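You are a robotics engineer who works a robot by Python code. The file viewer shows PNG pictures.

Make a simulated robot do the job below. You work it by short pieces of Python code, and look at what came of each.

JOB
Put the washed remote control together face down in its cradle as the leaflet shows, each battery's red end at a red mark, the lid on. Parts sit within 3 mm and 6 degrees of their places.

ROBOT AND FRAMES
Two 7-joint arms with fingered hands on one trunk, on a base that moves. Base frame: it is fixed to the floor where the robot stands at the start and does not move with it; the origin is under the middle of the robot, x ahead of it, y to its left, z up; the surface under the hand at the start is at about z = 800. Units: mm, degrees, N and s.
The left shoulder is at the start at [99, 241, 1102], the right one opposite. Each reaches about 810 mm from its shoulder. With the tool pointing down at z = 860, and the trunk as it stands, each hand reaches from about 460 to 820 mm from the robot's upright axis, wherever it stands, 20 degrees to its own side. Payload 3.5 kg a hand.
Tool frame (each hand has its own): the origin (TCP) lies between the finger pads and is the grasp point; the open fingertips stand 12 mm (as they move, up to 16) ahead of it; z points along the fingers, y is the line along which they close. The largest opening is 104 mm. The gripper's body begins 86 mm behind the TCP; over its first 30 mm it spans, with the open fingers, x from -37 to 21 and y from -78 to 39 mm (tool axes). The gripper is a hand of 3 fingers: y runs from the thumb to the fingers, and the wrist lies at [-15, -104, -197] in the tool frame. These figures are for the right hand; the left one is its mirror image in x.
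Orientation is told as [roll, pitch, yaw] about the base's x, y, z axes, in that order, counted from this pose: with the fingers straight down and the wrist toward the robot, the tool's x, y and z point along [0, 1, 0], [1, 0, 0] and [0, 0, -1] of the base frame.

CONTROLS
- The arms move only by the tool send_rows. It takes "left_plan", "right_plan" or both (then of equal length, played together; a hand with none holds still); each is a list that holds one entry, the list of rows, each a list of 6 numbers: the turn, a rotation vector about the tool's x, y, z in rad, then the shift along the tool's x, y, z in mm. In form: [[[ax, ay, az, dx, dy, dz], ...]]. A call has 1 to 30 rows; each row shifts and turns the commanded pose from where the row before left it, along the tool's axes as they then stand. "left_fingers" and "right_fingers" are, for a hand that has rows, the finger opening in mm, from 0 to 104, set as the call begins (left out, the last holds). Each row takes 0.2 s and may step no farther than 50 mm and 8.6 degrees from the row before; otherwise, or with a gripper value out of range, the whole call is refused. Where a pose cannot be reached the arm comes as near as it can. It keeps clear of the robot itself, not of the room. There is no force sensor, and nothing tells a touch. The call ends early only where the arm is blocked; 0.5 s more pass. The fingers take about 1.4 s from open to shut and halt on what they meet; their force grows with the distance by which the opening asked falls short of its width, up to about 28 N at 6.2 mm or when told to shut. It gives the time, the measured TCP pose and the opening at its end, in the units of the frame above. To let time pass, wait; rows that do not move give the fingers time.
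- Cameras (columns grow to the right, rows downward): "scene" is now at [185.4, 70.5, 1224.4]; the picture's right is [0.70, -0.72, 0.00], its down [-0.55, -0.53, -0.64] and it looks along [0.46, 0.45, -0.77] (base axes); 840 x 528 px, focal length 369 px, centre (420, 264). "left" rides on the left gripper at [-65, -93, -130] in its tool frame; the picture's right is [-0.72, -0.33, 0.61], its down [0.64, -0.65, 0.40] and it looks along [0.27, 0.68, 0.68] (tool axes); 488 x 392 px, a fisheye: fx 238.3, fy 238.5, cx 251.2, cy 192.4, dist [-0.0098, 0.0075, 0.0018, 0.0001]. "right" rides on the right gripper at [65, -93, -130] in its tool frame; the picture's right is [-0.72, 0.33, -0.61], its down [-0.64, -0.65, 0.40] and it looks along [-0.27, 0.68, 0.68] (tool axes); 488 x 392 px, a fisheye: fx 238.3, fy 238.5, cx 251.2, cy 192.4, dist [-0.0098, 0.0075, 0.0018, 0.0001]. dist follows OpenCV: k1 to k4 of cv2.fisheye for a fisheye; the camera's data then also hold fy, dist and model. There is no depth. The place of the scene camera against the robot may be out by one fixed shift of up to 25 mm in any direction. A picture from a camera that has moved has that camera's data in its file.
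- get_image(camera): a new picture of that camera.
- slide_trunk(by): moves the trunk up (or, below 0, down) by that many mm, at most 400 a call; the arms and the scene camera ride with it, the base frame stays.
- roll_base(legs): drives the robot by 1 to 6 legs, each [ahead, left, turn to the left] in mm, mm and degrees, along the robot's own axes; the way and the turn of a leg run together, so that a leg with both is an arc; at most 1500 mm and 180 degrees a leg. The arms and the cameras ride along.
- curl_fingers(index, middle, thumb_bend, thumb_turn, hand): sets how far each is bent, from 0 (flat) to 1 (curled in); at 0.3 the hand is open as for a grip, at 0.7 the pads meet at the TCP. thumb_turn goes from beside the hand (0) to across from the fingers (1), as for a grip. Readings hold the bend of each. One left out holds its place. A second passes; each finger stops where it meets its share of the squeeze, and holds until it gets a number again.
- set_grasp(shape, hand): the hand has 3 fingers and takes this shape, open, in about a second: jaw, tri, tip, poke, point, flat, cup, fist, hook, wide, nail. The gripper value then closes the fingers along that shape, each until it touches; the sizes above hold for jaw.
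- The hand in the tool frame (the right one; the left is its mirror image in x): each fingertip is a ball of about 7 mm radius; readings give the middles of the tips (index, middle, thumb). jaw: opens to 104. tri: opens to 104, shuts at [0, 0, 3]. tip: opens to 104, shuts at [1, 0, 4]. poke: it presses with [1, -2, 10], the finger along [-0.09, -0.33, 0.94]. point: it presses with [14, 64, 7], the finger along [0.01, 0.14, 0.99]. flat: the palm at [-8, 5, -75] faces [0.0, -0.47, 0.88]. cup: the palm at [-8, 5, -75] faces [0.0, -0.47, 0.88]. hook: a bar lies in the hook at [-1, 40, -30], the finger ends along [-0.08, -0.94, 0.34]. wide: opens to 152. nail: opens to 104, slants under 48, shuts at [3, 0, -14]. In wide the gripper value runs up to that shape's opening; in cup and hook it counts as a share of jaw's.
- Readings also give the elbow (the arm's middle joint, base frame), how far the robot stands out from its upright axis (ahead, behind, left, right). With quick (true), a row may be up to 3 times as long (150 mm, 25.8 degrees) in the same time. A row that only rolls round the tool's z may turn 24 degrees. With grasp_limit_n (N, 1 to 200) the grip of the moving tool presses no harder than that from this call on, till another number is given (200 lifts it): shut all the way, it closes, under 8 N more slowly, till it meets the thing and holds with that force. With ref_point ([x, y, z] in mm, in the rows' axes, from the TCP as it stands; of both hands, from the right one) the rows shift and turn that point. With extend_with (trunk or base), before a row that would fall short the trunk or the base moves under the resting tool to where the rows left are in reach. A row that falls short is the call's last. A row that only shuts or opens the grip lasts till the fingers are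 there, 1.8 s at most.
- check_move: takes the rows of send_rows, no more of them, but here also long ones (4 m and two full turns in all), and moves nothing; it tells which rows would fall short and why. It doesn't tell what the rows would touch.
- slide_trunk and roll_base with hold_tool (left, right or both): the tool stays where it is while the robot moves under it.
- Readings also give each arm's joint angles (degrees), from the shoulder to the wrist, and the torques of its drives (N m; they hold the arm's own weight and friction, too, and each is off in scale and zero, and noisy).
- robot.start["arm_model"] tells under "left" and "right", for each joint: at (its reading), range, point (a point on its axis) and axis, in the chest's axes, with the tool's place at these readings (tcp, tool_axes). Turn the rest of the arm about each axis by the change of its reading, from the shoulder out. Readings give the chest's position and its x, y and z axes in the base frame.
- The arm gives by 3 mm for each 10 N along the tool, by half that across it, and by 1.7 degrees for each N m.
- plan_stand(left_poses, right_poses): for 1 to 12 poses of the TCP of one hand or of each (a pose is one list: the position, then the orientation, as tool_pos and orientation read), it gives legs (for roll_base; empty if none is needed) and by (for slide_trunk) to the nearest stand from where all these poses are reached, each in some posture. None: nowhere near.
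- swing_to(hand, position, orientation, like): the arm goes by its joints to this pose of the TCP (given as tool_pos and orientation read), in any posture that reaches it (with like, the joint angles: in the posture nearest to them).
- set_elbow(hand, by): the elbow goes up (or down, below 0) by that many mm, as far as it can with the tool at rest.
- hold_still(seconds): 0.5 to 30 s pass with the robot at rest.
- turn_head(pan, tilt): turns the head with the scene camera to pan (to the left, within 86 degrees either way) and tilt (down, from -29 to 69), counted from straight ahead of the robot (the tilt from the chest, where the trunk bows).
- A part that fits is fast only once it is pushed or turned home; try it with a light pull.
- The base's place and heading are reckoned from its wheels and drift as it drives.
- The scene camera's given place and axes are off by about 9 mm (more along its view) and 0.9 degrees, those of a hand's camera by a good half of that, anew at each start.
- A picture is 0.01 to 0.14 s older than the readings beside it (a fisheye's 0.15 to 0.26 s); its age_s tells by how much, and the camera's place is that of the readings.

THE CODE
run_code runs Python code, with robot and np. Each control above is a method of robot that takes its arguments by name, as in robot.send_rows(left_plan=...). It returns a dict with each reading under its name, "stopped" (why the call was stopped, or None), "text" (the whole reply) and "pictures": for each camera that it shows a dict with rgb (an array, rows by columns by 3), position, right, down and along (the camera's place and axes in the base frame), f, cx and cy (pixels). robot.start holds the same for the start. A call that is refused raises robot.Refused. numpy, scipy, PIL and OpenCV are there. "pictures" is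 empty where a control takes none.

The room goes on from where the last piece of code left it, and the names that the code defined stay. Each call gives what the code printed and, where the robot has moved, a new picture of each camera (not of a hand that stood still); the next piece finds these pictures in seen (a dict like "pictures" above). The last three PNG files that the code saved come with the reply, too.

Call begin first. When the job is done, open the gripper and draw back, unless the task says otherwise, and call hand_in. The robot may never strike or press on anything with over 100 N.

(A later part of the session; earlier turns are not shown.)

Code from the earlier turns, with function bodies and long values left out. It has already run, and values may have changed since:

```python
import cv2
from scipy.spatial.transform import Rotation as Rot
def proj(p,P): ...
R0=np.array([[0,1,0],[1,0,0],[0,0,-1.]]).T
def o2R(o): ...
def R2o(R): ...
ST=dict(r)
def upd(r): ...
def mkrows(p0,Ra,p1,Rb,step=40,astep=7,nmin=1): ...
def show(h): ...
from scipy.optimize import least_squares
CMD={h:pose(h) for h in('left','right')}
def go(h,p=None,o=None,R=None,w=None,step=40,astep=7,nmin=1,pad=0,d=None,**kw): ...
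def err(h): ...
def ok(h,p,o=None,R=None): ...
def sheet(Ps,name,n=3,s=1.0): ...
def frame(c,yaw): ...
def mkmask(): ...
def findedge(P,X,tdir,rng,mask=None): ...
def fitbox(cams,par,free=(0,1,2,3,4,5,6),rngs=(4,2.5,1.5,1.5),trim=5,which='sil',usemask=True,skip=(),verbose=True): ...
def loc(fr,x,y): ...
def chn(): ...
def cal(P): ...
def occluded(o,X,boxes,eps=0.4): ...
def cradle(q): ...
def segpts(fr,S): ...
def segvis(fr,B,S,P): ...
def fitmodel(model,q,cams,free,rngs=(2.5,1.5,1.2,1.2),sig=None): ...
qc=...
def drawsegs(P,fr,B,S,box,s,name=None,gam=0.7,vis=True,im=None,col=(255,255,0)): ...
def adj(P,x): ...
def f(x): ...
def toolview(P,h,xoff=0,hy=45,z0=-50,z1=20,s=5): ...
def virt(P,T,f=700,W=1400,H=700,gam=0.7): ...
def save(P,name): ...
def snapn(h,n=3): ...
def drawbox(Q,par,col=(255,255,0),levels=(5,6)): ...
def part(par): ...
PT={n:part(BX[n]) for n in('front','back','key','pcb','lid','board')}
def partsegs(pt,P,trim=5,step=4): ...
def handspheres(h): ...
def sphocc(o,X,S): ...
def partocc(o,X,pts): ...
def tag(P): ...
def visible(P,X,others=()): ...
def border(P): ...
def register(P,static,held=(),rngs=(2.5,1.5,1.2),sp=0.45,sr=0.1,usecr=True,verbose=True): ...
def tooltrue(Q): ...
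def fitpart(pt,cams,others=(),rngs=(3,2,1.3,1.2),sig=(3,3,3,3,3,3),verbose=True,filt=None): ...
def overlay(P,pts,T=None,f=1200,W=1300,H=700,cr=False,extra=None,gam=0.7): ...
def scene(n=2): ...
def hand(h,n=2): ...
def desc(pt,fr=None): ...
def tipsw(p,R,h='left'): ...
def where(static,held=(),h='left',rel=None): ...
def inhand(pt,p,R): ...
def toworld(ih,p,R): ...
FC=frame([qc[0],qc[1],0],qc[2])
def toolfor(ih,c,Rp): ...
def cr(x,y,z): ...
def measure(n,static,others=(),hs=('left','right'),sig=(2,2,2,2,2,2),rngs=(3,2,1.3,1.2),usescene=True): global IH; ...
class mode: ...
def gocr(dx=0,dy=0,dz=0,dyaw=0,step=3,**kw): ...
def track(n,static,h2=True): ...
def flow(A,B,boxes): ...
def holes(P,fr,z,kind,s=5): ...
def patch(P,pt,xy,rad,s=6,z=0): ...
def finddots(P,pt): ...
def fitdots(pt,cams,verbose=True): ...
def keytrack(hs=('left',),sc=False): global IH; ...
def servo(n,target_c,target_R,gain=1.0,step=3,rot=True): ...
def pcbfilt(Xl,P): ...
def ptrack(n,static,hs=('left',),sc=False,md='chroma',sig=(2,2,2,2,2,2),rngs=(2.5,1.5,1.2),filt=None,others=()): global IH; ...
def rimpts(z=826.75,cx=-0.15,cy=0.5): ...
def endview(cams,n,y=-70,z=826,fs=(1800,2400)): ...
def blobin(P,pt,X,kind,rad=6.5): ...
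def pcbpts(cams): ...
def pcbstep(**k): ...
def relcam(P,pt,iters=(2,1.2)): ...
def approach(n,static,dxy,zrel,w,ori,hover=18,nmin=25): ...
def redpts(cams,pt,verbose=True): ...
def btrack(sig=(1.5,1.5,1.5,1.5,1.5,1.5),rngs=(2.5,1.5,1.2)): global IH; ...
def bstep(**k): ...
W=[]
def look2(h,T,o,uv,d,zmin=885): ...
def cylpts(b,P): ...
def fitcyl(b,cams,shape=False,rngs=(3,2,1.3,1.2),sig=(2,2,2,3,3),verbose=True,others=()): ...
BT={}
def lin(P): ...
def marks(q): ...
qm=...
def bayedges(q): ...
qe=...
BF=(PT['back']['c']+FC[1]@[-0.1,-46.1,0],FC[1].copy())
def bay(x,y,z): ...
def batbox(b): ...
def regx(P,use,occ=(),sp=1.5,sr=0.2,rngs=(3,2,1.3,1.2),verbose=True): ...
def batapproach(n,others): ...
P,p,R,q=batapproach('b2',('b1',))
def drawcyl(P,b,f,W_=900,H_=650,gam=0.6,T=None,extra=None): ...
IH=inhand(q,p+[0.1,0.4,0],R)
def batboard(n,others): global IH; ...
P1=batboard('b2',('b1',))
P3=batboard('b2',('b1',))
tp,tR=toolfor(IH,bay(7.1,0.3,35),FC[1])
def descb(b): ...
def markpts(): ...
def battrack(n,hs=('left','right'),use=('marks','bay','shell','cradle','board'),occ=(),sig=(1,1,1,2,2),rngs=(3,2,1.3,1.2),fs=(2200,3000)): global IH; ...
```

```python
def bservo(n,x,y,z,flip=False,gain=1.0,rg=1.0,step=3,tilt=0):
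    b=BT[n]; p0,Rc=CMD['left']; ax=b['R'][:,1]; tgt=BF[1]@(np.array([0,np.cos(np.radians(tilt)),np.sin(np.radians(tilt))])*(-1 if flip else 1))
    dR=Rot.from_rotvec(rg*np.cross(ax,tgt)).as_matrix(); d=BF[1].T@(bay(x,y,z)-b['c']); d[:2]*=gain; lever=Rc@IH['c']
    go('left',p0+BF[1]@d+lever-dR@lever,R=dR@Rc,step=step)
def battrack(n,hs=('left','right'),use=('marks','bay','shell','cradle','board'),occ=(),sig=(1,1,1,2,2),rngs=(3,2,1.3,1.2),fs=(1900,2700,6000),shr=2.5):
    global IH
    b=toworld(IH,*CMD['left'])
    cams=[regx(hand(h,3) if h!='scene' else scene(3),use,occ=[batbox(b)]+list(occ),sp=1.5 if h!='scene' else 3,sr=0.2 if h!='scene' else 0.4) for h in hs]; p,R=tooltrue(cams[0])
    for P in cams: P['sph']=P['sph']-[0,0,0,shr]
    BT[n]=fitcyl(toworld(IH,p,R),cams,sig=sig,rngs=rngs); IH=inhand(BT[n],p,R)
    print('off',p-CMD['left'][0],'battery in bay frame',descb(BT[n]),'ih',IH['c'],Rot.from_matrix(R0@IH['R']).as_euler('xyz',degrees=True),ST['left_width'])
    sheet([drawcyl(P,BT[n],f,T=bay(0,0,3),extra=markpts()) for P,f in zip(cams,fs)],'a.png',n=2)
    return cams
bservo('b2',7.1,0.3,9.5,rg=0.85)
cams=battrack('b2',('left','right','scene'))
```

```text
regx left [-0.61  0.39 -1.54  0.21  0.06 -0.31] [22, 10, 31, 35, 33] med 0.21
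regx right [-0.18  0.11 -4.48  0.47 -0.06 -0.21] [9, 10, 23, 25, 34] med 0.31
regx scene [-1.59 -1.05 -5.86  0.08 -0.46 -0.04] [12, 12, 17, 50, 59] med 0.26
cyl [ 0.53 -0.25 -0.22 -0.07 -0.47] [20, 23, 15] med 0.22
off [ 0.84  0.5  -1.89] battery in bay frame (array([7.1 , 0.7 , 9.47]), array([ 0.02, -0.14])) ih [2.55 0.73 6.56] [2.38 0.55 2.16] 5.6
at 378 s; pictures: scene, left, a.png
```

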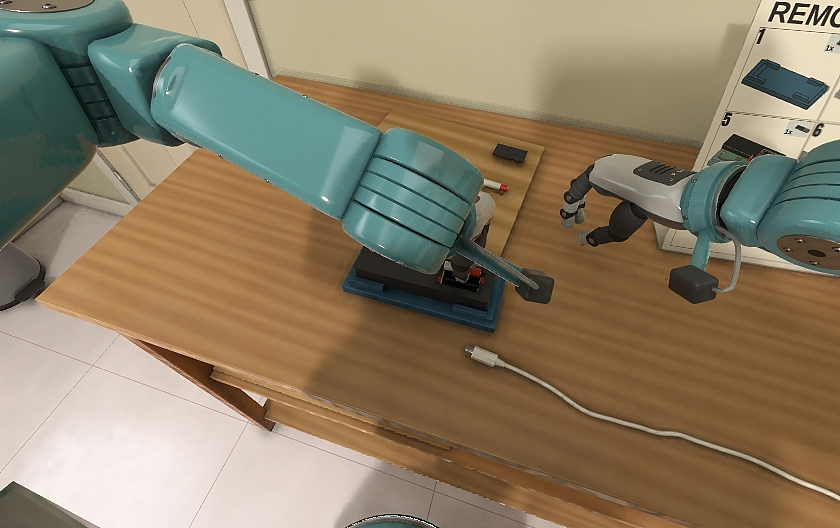

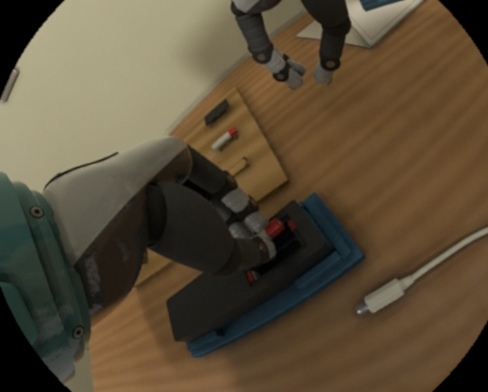

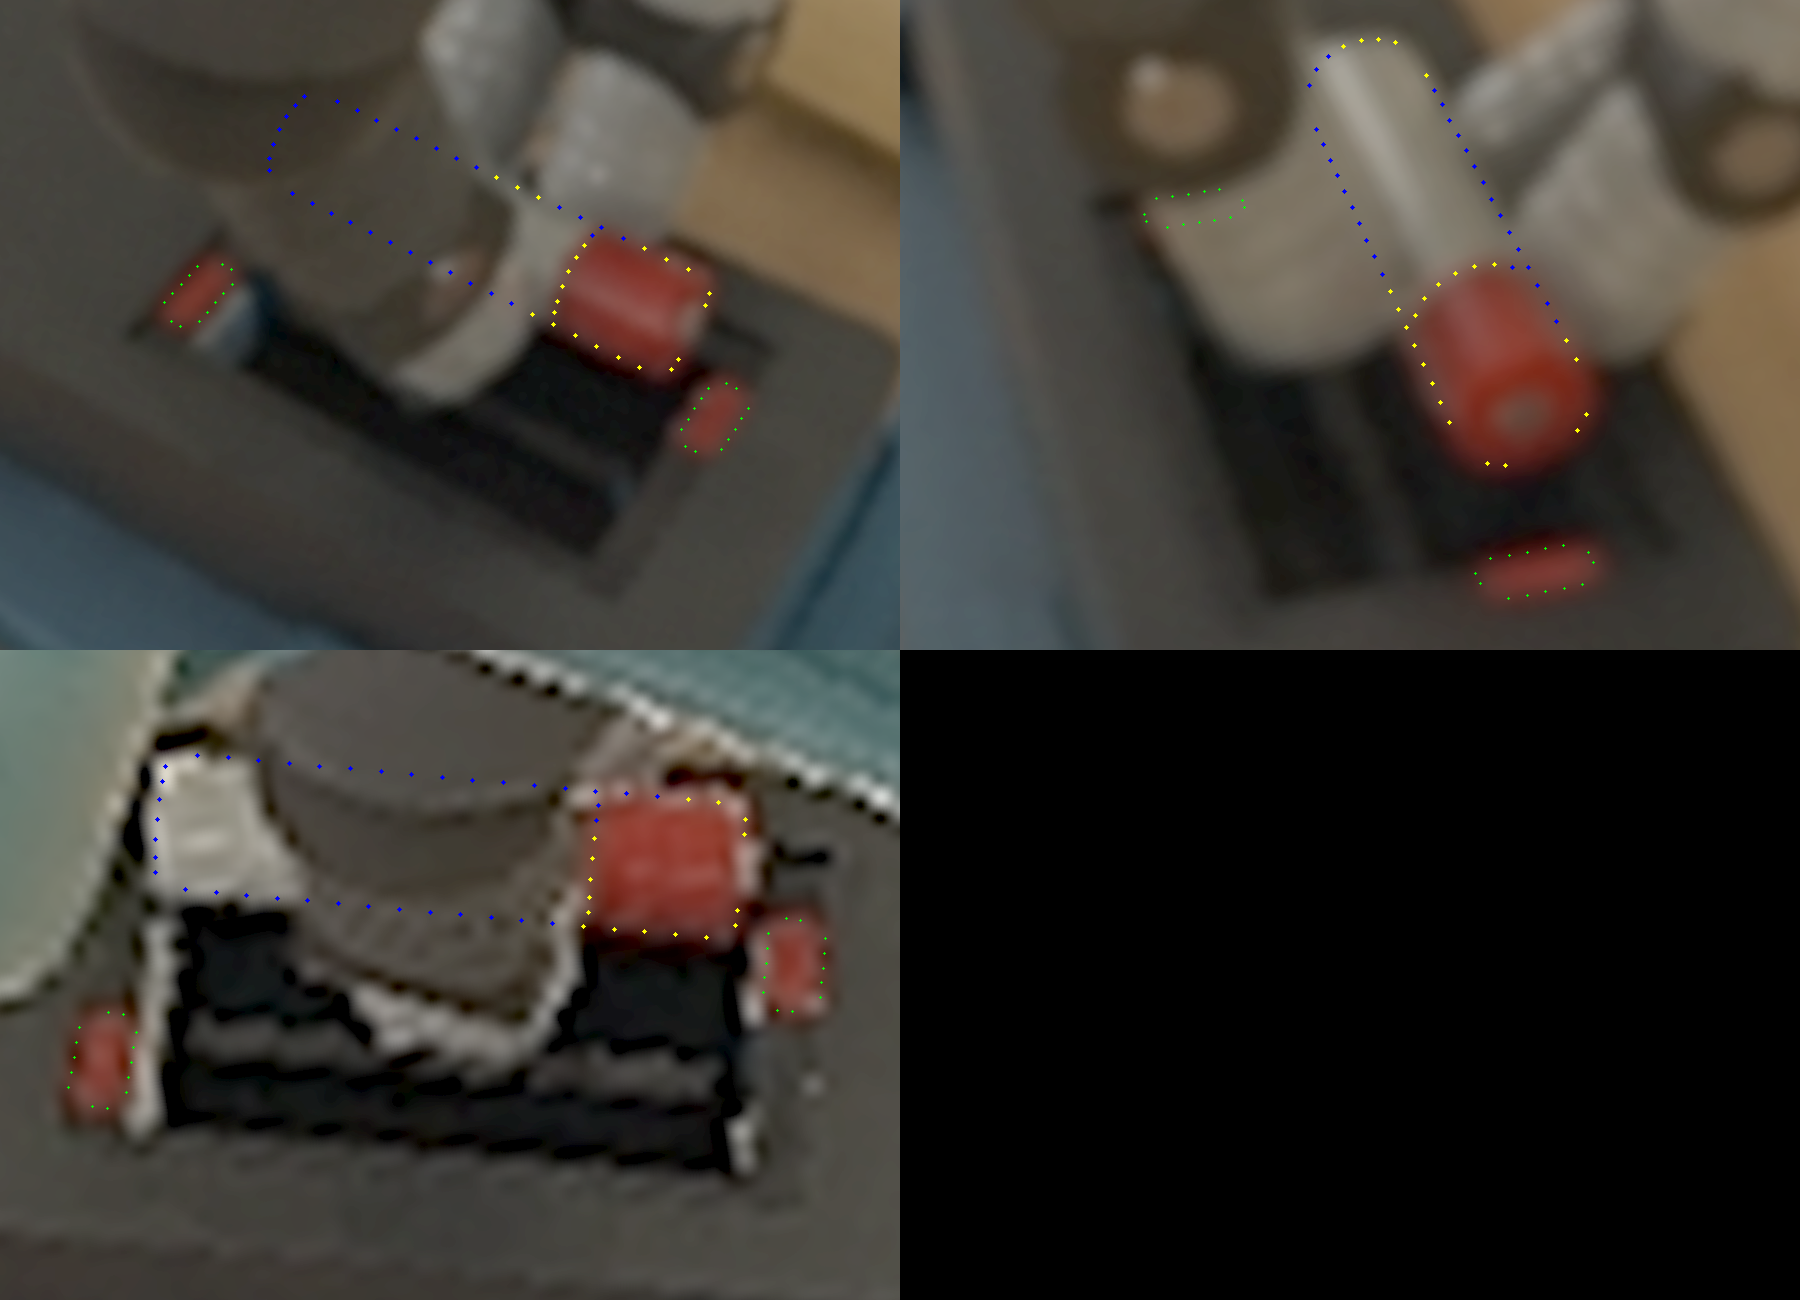

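```python
bservo('b2',7.1,0.35,7.0,rg=0)
cams=battrack('b2',('left','right','scene'))
```

```text
regx left [-2.89 -0.06 -1.47  0.24 -0.8  -0.4 ] [22, 5, 31, 36, 37] med 0.27
regx right [-0.16  0.1  -4.2   0.41 -0.05 -0.21] [9, 9, 24, 24, 34] med 0.33
regx scene [-1.96 -0.37 -5.87 -0.05 -0.51 -0.01] [9, 12, 17, 52, 48] med 0.31
cyl [ 0.41  0.13 -0.53  0.13 -0.02] [18, 24, 10] med 0.23
off [ 0.23  0.71 -0.94] battery in bay frame (array([7.07, 0.79, 7.43]), array([-0.04, -0.23])) ih [2.72 1.13 7.09] [2.5  0.55 2.14] 5.6
at 379 s; pictures: scene, a.png
```

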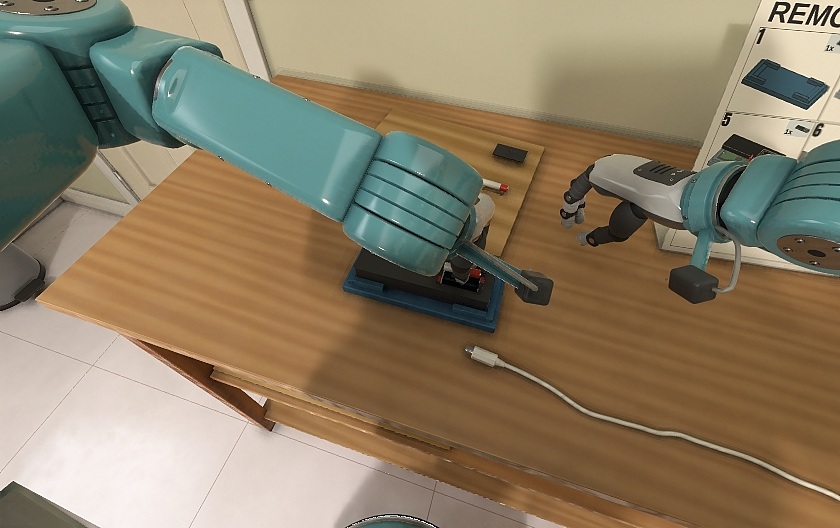

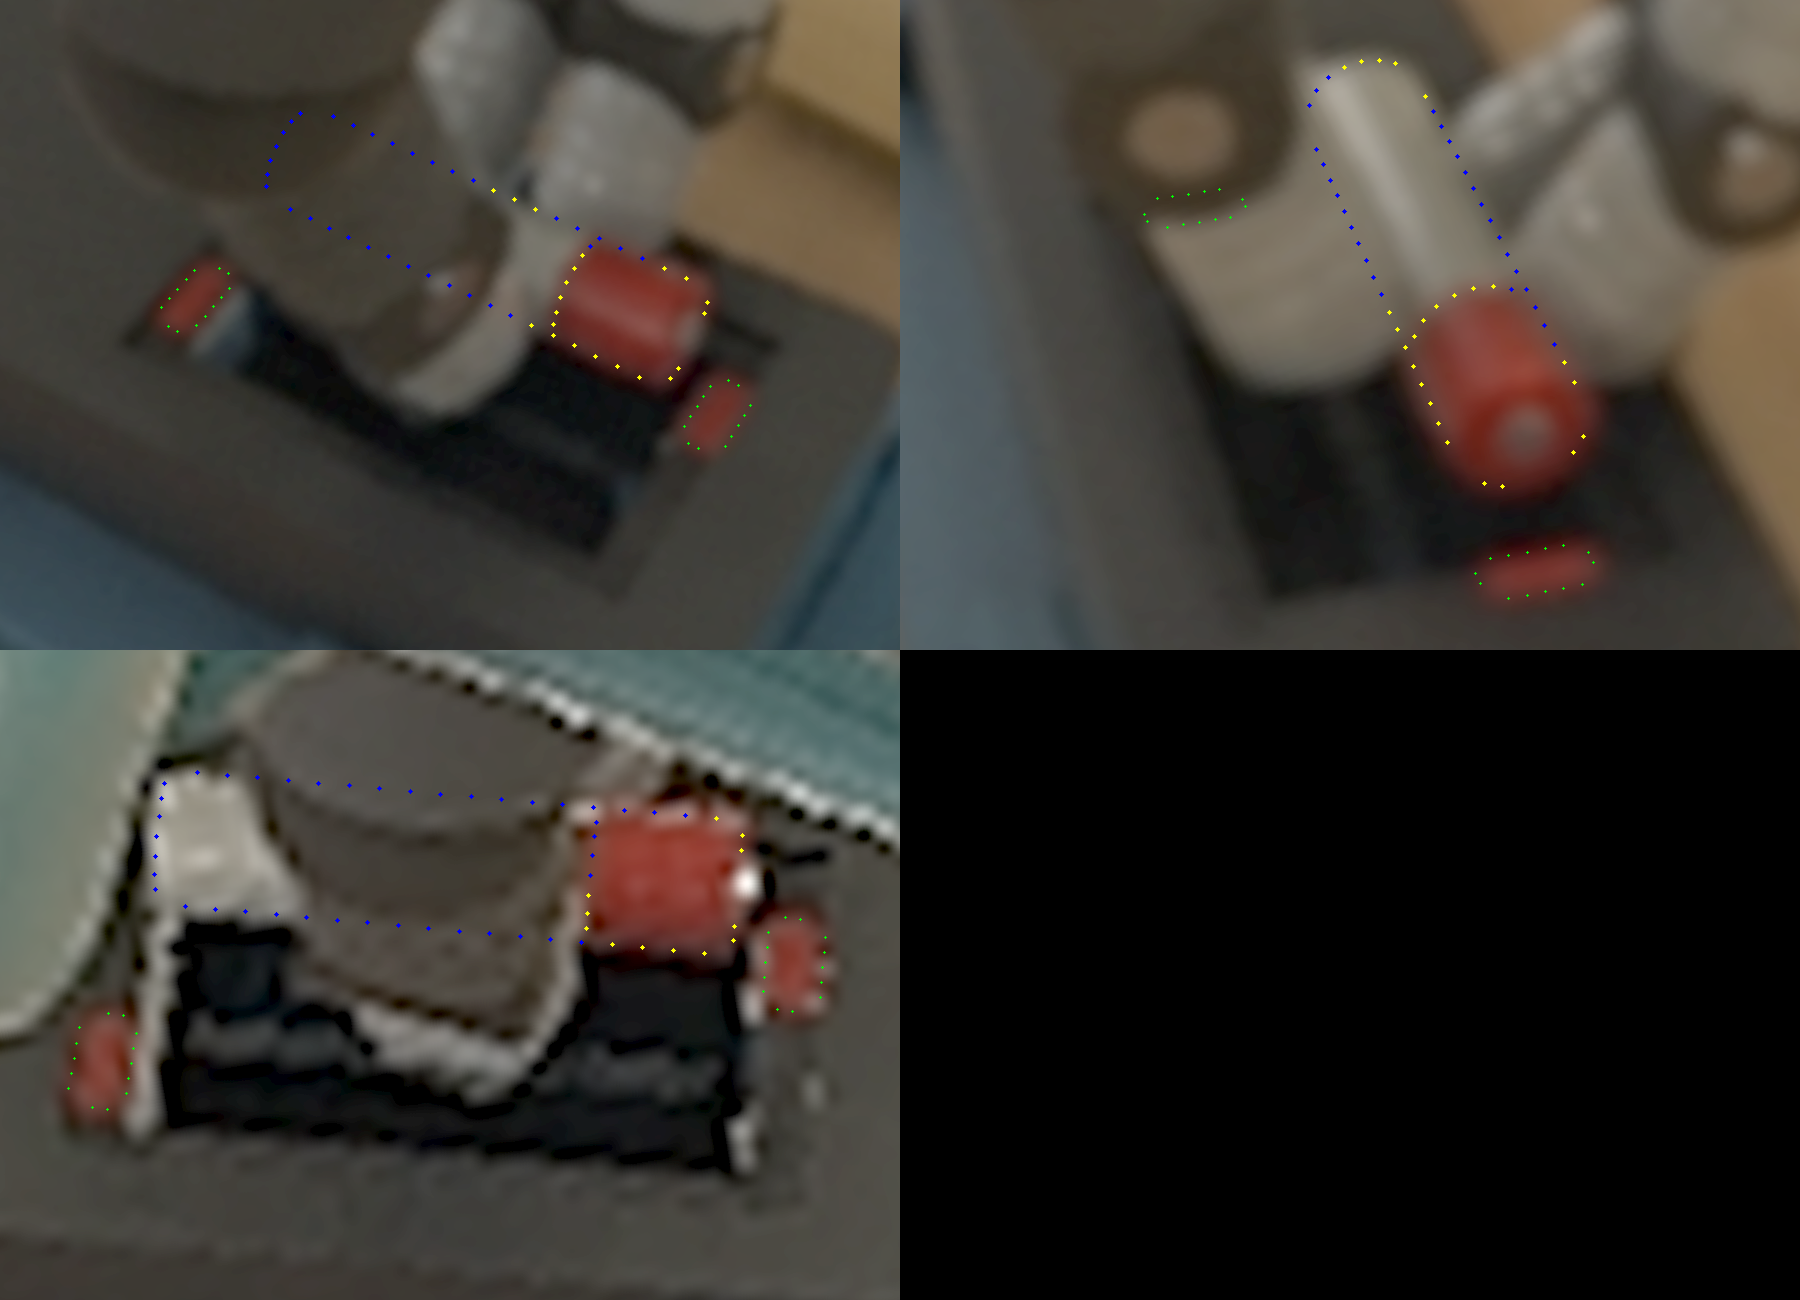

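```python
for it in range(3):
    e=BF[1].T@(BT['b2']['c']-bay(7.1,0.35,0))
    if abs(e[1])<0.2 and abs(e[0])<0.3: break
    gocr(-e[0]*0.7,-e[1],-0.2 if it==0 else 0); cams=battrack('b2',('left','right','scene'))
go('left',w=17); upd(robot.hold_still(seconds=0.5)); go('left',d=[0,0,25],step=5)
cams=[regx(hand(h,2),('marks','bay','shell','cradle','board')) for h in('left','right')]+[regx(scene(),('marks','bay','shell','cradle','board'),sp=3,sr=0.4)]
b=dict(BT['b2'],c=bay(7.1,0.3,-7.7),R=BF[1].copy())
sheet([drawcyl(P,b,f,T=bay(0,0,-3)) for P,f in zip(cams,(2100,2700,6000))],'a.png',n=2)
```

```text
regx left [-0.29  0.32 -1.79  0.27  0.02 -0.31] [21, 10, 31, 39, 31] med 0.24
regx right [-0.23  0.21 -4.32  0.43 -0.06 -0.23] [9, 9, 24, 25, 34] med 0.3
regx scene [-2.24  0.77 -6.69 -0.13 -0.59 -0.04] [5, 12, 18, 52, 48] med 0.35
cyl [-0.5  -0.07  0.76 -0.12  0.14] [20, 24, 12] med 0.32
off [ 1.18  0.62 -1.97] battery in bay frame (array([ 7.4 , -0.  ,  6.95]), array([ 0.02, -0.03])) ih [2.59 0.64 6.33] [2.39 0.54 2.28] 5.6
regx left [-2.65  0.04 -2.47  0.31 -0.79 -0.39] [21, 8, 31, 35, 37] med 0.3
regx right [-0.21  0.38 -4.78  0.49 -0.04 -0.23] [9, 8, 24, 28, 33] med 0.32
regx scene [-1.91 -0.06 -6.38 -0.04 -0.54 -0.04] [9, 12, 19, 51, 49] med 0.3
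cyl [ 0.24  0.15 -0.63  0.3   0.89] [19, 22, 12] med 0.19
off [ 1.01  0.13 -1.43] battery in bay frame (array([7.25, 0.05, 6.86]), array([0.17, 0.79])) ih [2.78 0.86 6.96] [2.7  0.5  3.18] 5.6
regx left [ 0.01  0.75 -1.07  0.29  0.03 -0.33] [20, 9, 31, 37, 32] med 0.23
regx right [-0.25  0.14 -4.76  0.53 -0.06 -0.22] [9, 8, 24, 27, 31] med 0.29
regx scene [-1.68 -0.61 -6.5   0.04 -0.51 -0.05] [9, 12, 16, 51, 50] med 0.3
cyl [-0.28 -0.12  0.49 -0.15 -0.63] [19, 25, 12] med 0.25
off [ 1.18  0.74 -1.82] battery in bay frame (array([7.07, 0.8 , 6.95]), array([0.21, 0.26])) ih [2.62 0.6  6.48] [2.54 0.53 2.55] 5.6
regx left [-0.11  0.58 -1.59  0.17 -0.   -0.3 ] [16, 12, 34, 36, 45] med 0.24
regx right [-2.74  4.28  0.2  -0.53  0.   -0.72] [10, 12, 43, 25, 34] med 0.34
regx scene [-1.15  0.52 -6.56 -0.01 -0.45 -0.15] [17, 12, 34, 52, 22] med 0.32
at 387 s; pictures: scene, left, a.png
```

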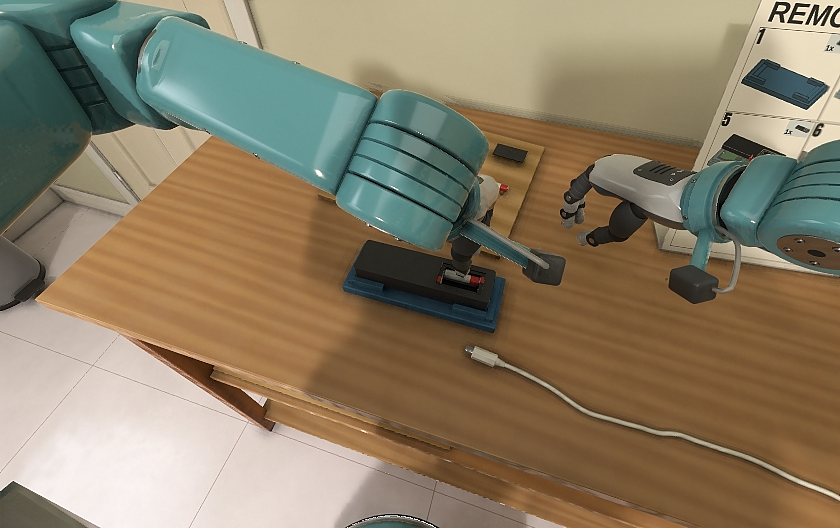

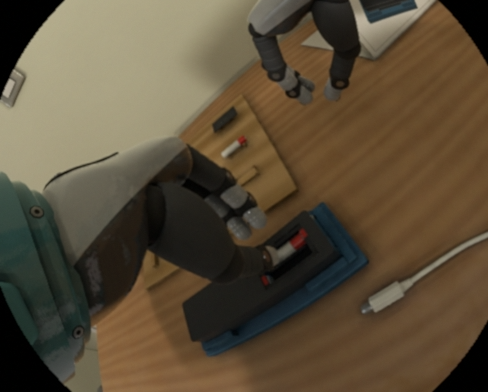

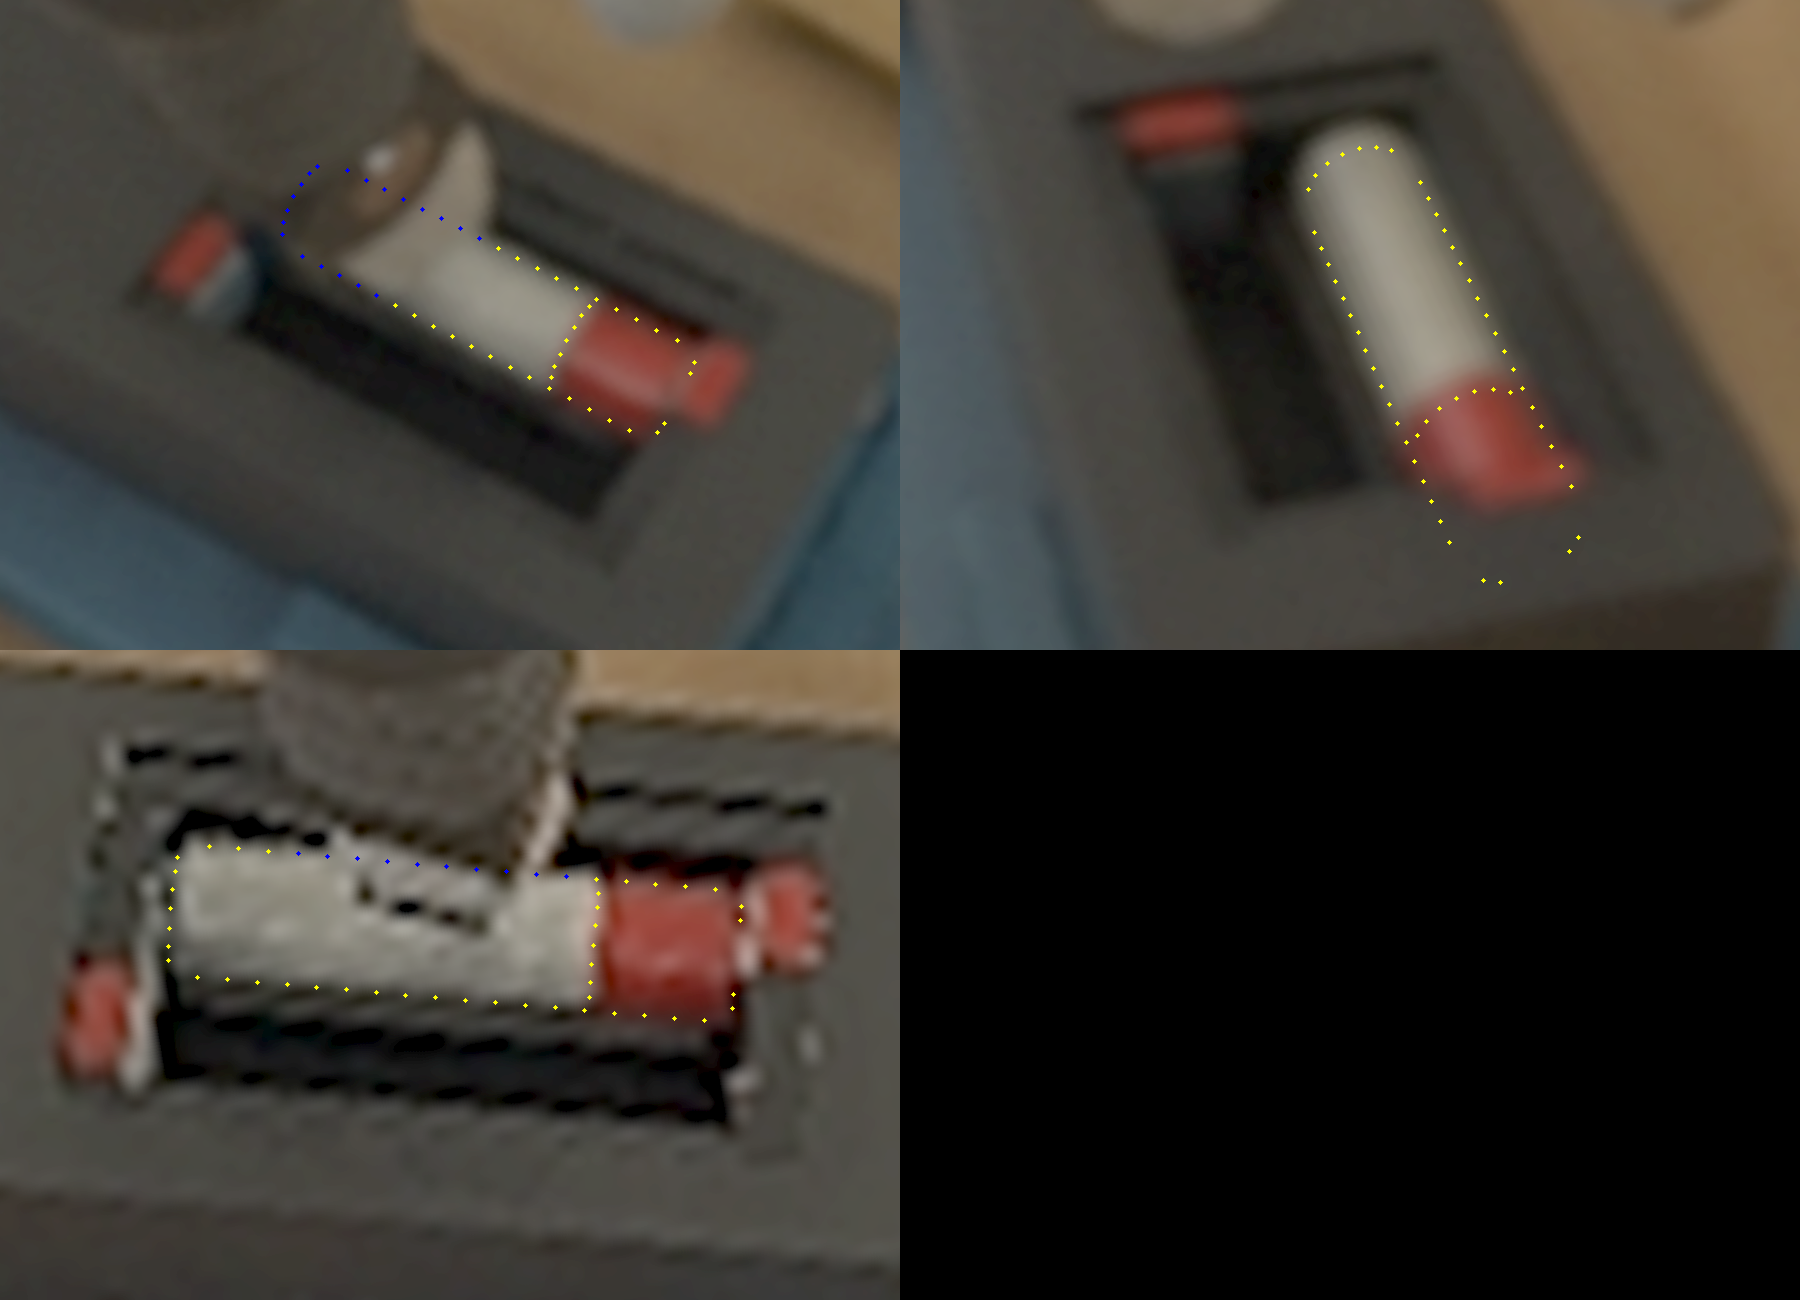

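```python
q=fitcyl(b,[cams[0],cams[2]],sig=(1,1,2,2,2),others=[]); print(descb(q)); BT['b2']=q
go('right',[470,30,930],[0,-10,40],step=25,astep=5)
go('left',[440,250,890],[0,0,6],step=20)
def pathrows(h,wps,step=40,astep=8):
    p0,Ra=CMD[h]; rows=[]
    for p,o in wps:
        rows+=mkrows(p0,Ra,np.array(p,float),o2R(o),step,astep); p0,Ra=np.array(p,float),o2R(o)
    return rows
t=bay(-7.1,2.7,0)
rows=pathrows('left',[([420,250,890],[0,0,-80]),([t[0],t[1],890],[0,0,-167]),([t[0],t[1],853],[0,0,-167])],60,12)
print(robot.check_move(left_plan=[rows])['text'])
P,p,R,q=batapproach('b1',())
save(drawcyl(P,q,2000),'a.png')
```

```text
cyl [-0.02 -0.5   0.44 -1.2  -1.51] [32, 41] med 0.15
(array([ 7.08, -0.2 , -7.26]), array([-1.2 , -1.51]))
every row is in reach
left fingertips at the last pose, as now bent (base frame): [[367.0, 232.0, 848.0], [370.0, 215.0, 848.0], [400.0, 233.0, 849.0]]
regx left [-0.11  1.19  0.45 -0.07  0.06 -0.1 ] [23, 45, 26] med 0.31
cyl [ 0.11 -0.07 -0.05  0.04 -0.48] [28] med 0.13
off [ 0.75  0.83 -0.32] tcp rel battery [ 1.05 -1.85 25.43] [ 0.01 -0.88  6.  ]
regx left [ 0.17  0.71  0.8  -0.11  0.07 -0.05] [21, 44, 31] med 0.26
cyl [ 0.05 -0.01 -0.09  0.03  0.15] [31] med 0.15
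off [ 0.27  0.06 -0.92] tcp rel battery [-0.32 -3.39 12.19] [-0.03 -0.83  6.01]
regx left [-0.48  0.93 -0.32 -0.11  0.   -0.09] [20, 42, 30] med 0.3
cyl [ 0.02 -0.06  0.    0.01 -0.15] [30] med 0.19
off [ 0.26  1.03 -0.95] tcp rel battery [ 0.39 -1.68  5.62] [-0.02 -0.92  5.98]
at 396 s; pictures: scene, right, left, a.png
```

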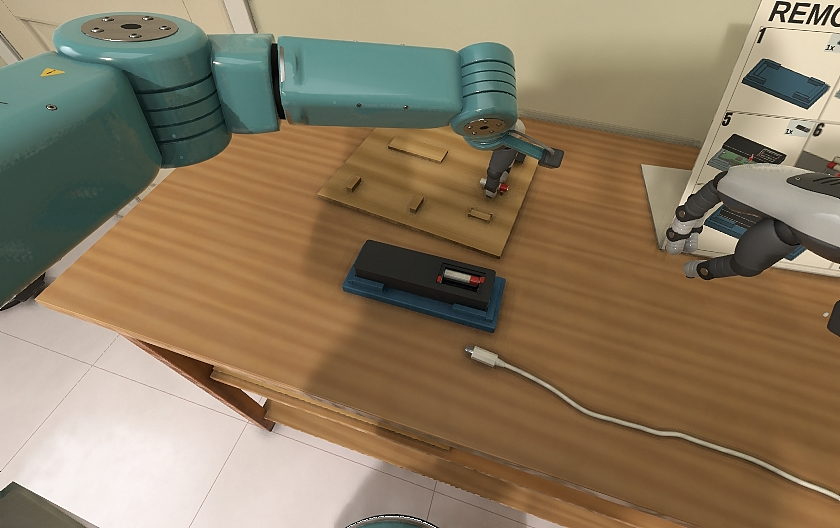

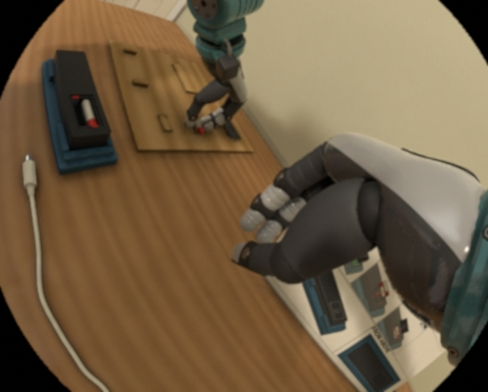

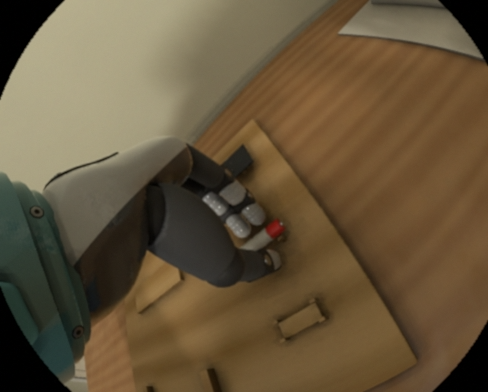

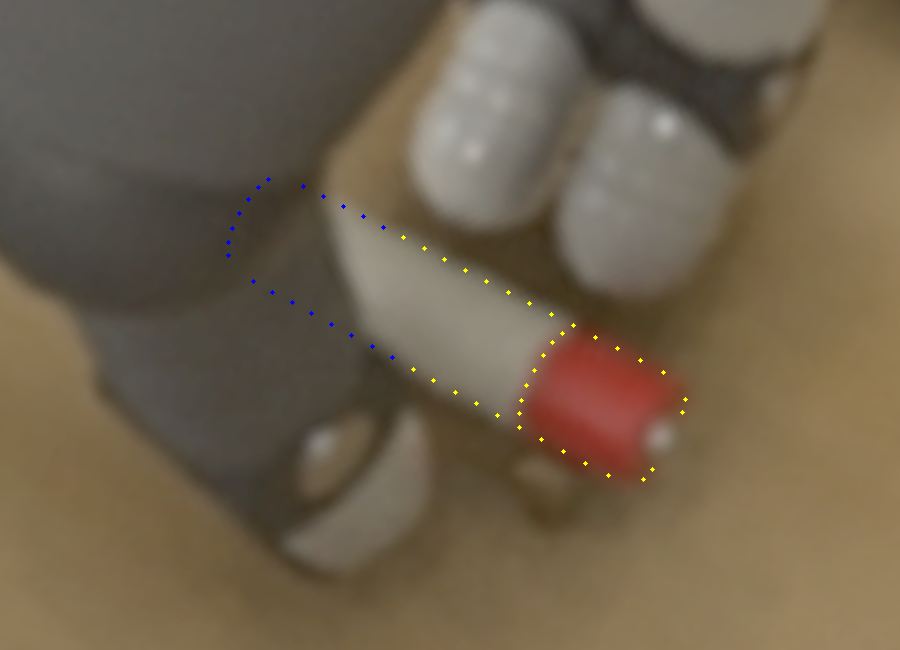

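```python
go('left',d=[0,-0.9,0]); go('left',w=0,grasp_limit_n=4); print(ST['left_width'],ST['left_fingertips'])
IH=inhand(q,p+[0,-0.9,0],R)
go('left',d=[0,0,6],step=2); P2=batboard('b1',())
go('left',d=[0,0,60],step=10)
go('left',[470,260,890],[0,0,6],step=15)
rows=pathrows('left',[([440,250,890],[0,0,-80]),([t[0]+20,t[1],890],[0,0,-167])],60,12)
tx=robot.check_move(left_plan=[rows])['text']; print(tx)
if 'every row' in tx:
    go('left',[440,250,890],[0,0,-80],step=15,astep=5); show('left')
    go('left',[t[0]+20,t[1],890],[0,0,-167],step=15,astep=5); show('left'); print(ST['left_elbow'],err('left'))
```

```text
7.0 [[-6.3, 10.0, 3.7], [11.3, 10.3, 3.7], [0.5, -11.3, 3.2]]
regx left [-0.23  0.46 -0.17 -0.04  0.08 -0.08] [22, 44] med 0.16
cyl [ 0.05  1.02  0.02 -0.01  0.53] [8] med 0.14
off [-0.17  0.54 -1.24] (array([590.85, 269.51, 822.05]), array([0.09, 0.06, 6.63])) ih [ 3.6  -0.33  5.59] [0.03 0.92 0.59] 7.0
every row is in reach
left fingertips at the last pose, as now bent (base frame): [[392.0, 232.0, 886.0], [396.0, 216.0, 886.0], [415.0, 231.0, 887.0]]
left t 407.1 pos [441.0, 249.4, 890.4] ori [-0.3, 0.0, -80.2] w 7.0 q [98.2, 38.7, -86.1, 96.3, 107.6, -60.3, -36.2]
left t 411.2 pos [405.0, 227.9, 888.7] ori [-0.1, 0.0, -166.8] w 7.0 q [100.5, 12.3, -89.0, 68.4, 121.2, -106.8, -114.0]
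[298.9, 424.4, 1091.4] (array([ 2.9, -1.2, -1.3]), array([0.1 , 0.02, 0.2 ]))
at 411 s; pictures: scene, left
```

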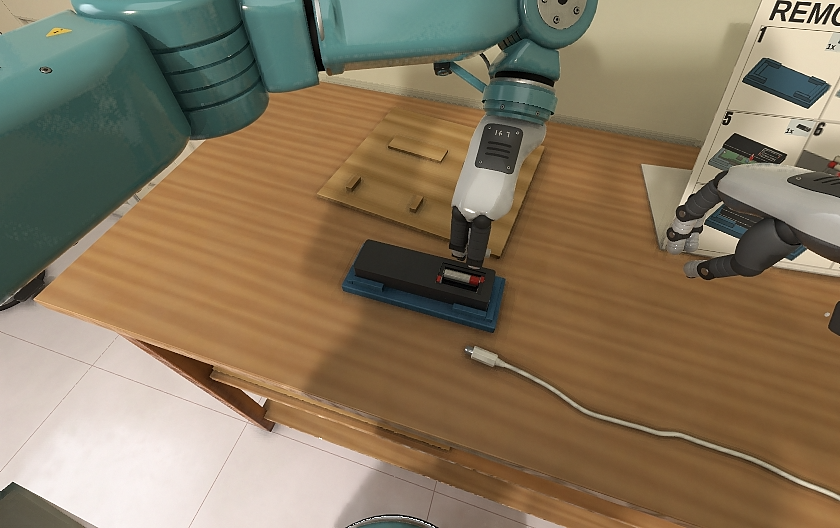

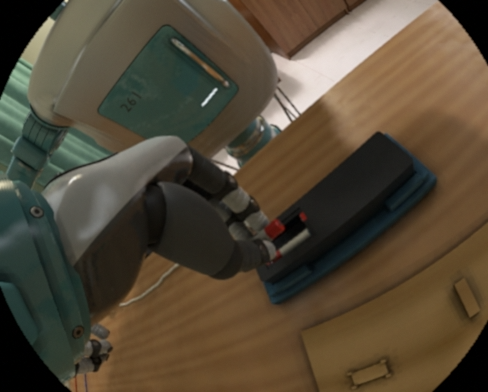

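```python
_marks=marks
def marks(q):
    fr,B,S=_marks(q); return fr,B,[s for i,s in enumerate(S) if i not in SKIP]
SKIP={0}
if ok('right',[492,118,880],[0,-15,57]): go('right',[492,118,880],[0,-15,57],step=20,astep=4)
Rf=FC[1]@Rot.from_euler('z',180,degrees=True).as_matrix()
IH['R']=R0.T@Rot.from_euler('xyz',[1,0.9,1],degrees=True).as_matrix()
tp,tR=toolfor(IH,bay(-7.1,-0.35,20),Rf); print(tp,R2o(tR))
if ok('left',tp,R=tR):
    go('left',[tp[0],tp[1],888],R=tR,step=10); go('left',tp,step=6); show('left')
    cams=battrack('b1',('left','right','scene'),sig=(1.5,1.5,1.5,3,3),fs=(1700,2400,5000))
```

```text
[381.79 229.53 867.05] [  -0.98   -0.92 -167.99]
left t 414.8 pos [382.6, 230.3, 866.7] ori [-1.0, -0.9, -167.9] w 7.0 q [97.6, 14.2, -89.3, 74.2, 119.7, -104.7, -111.7]
regx left [ 0.12  0.08 -0.89 -0.12 -0.   -0.17] [18, 0, 46, 42, 20] med 0.48
regx right [-0.49  2.03 -3.27  0.12 -0.01 -0.31] [4, 9, 32, 27, 43] med 0.25
regx scene [-0.27 -1.05 -6.15  0.17 -0.32 -0.08] [14, 1, 46, 55, 57] med 0.36
cyl [-1.13 -1.3  -0.41 -2.86  0.69] [20, 32, 11] med 0.21
off [ 0.85  0.03 -1.1 ] battery in bay frame (array([-5.13,  0.77, 18.49]), array([  -2.77, -179.38])) ih [ 2.29 -1.45  6.  ] [-1.85  0.91  1.69] 7.0
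at 416 s; pictures: scene, right, left, a.png
```

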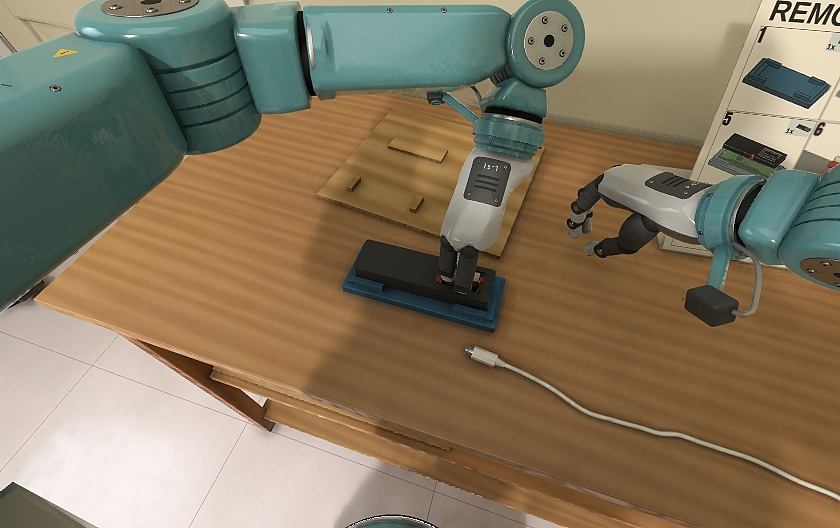

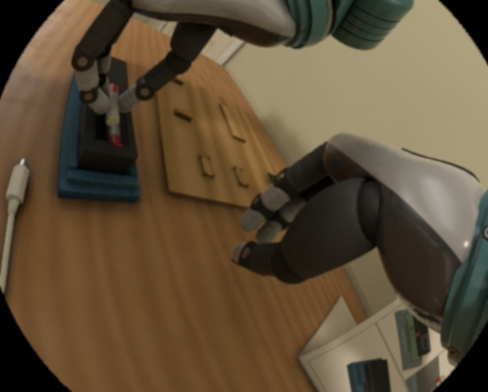

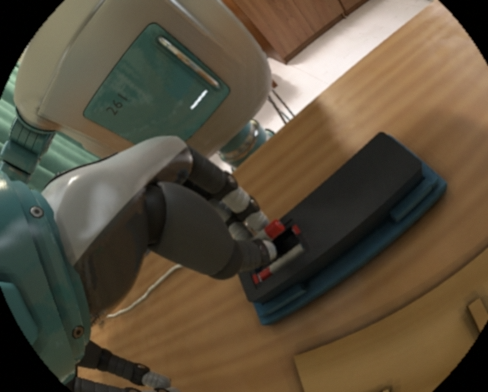

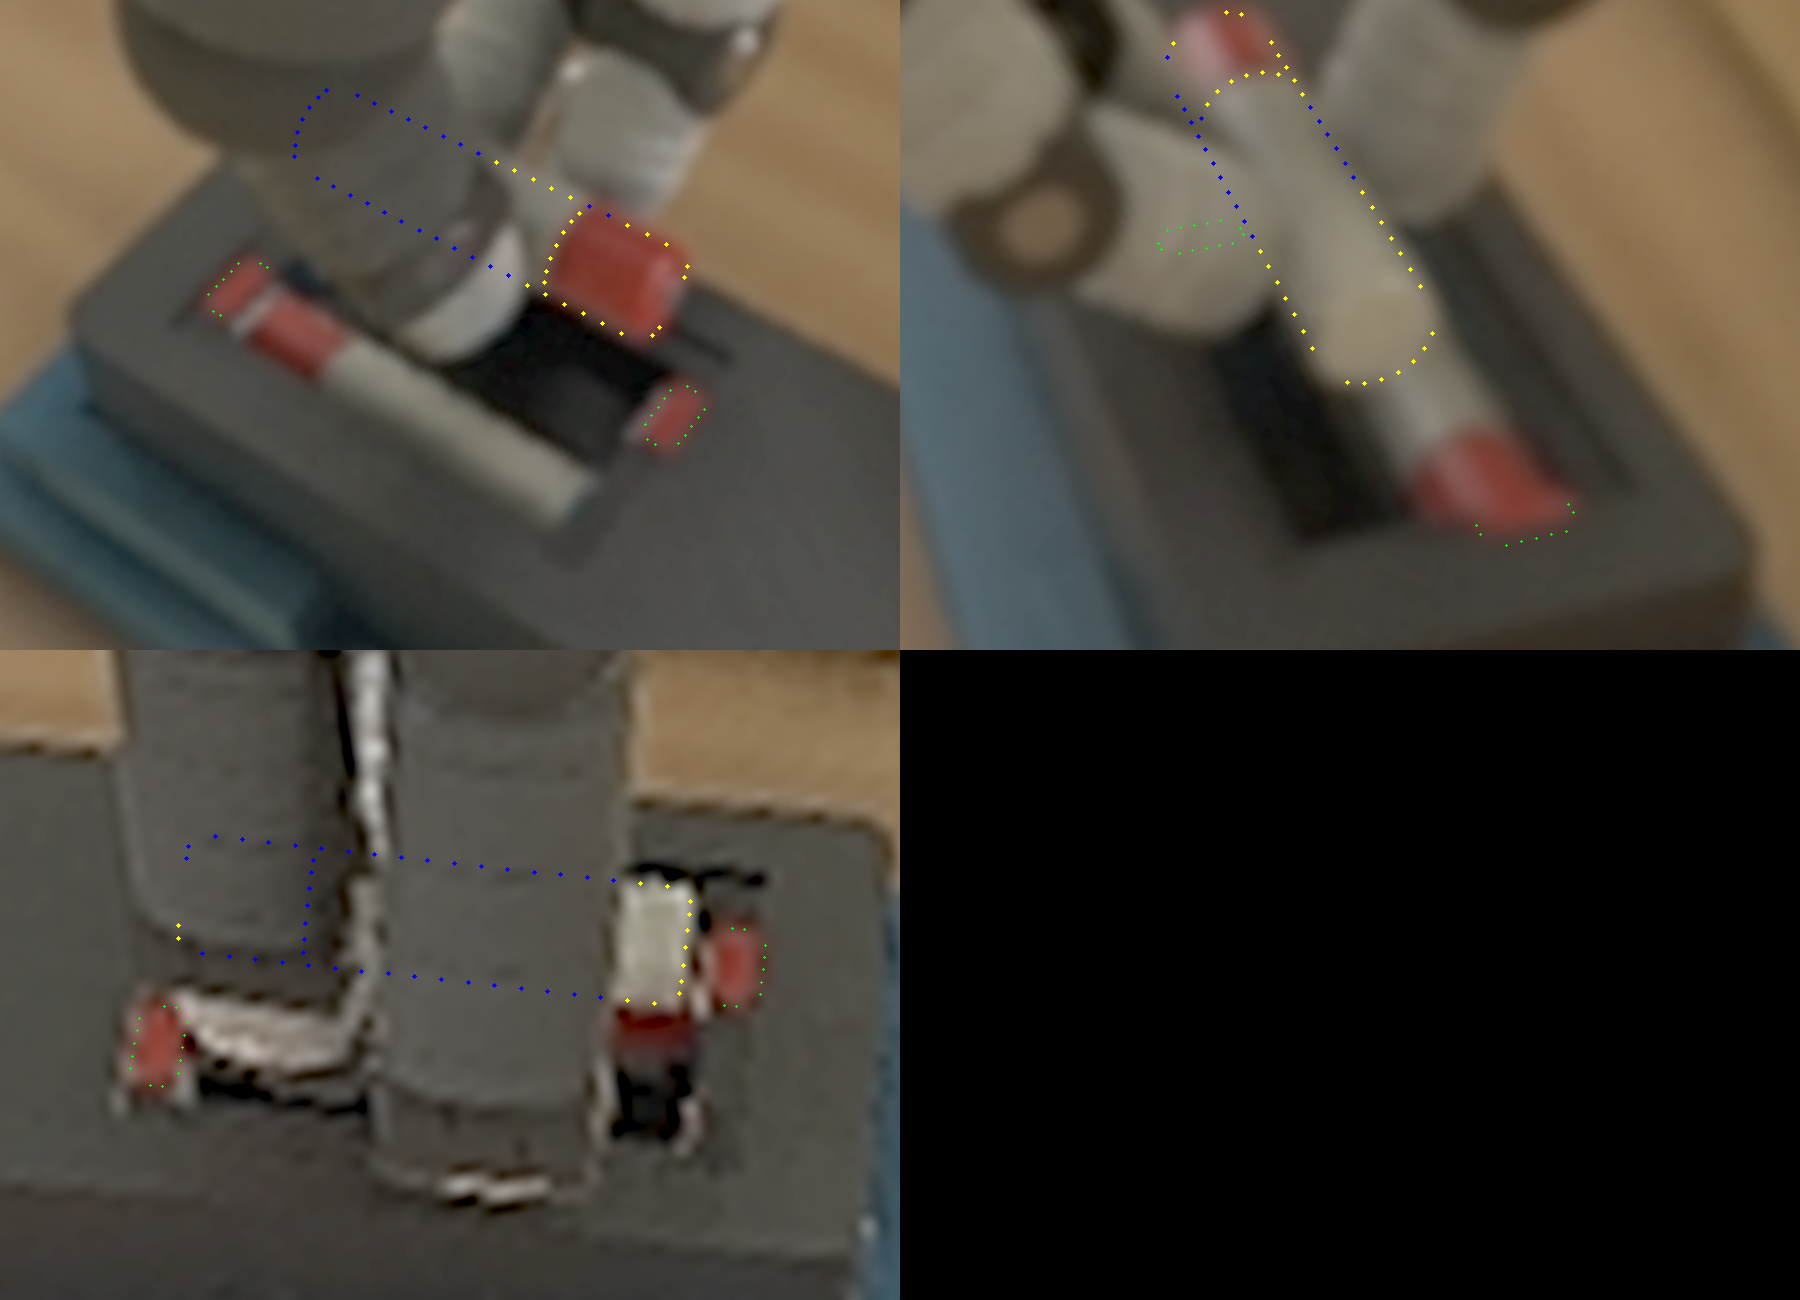

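```python
bservo('b1',-7.1,-0.35,10,flip=True,rg=0.8)
cams=battrack('b1',('left','right','scene'),sig=(1.5,1.5,1.5,2,2),fs=(1900,2700,6000))
```

```text
regx left [ 0.22  0.54 -0.38 -0.24  0.   -0.12] [17, 0, 46, 47, 19] med 0.5
regx right [-0.95  1.68 -1.9  -0.05  0.02 -0.37] [4, 0, 34, 21, 46] med 0.28
regx scene [ 1.09 -1.8  -5.58  0.26 -0.12 -0.05] [4, 43, 55, 59] med 0.43
cyl [ 0.6   0.11 -0.14 -0.07 -1.  ] [22, 27, 12] med 0.32
off [ 0.9   0.02 -0.48] battery in bay frame (array([-7.64, -0.49, 10.48]), array([ -0.57, 179.23])) ih [ 2.41 -0.86  6.16] [-1.94  0.87  0.69] 7.0
at 418 s; pictures: scene, left, a.png
```

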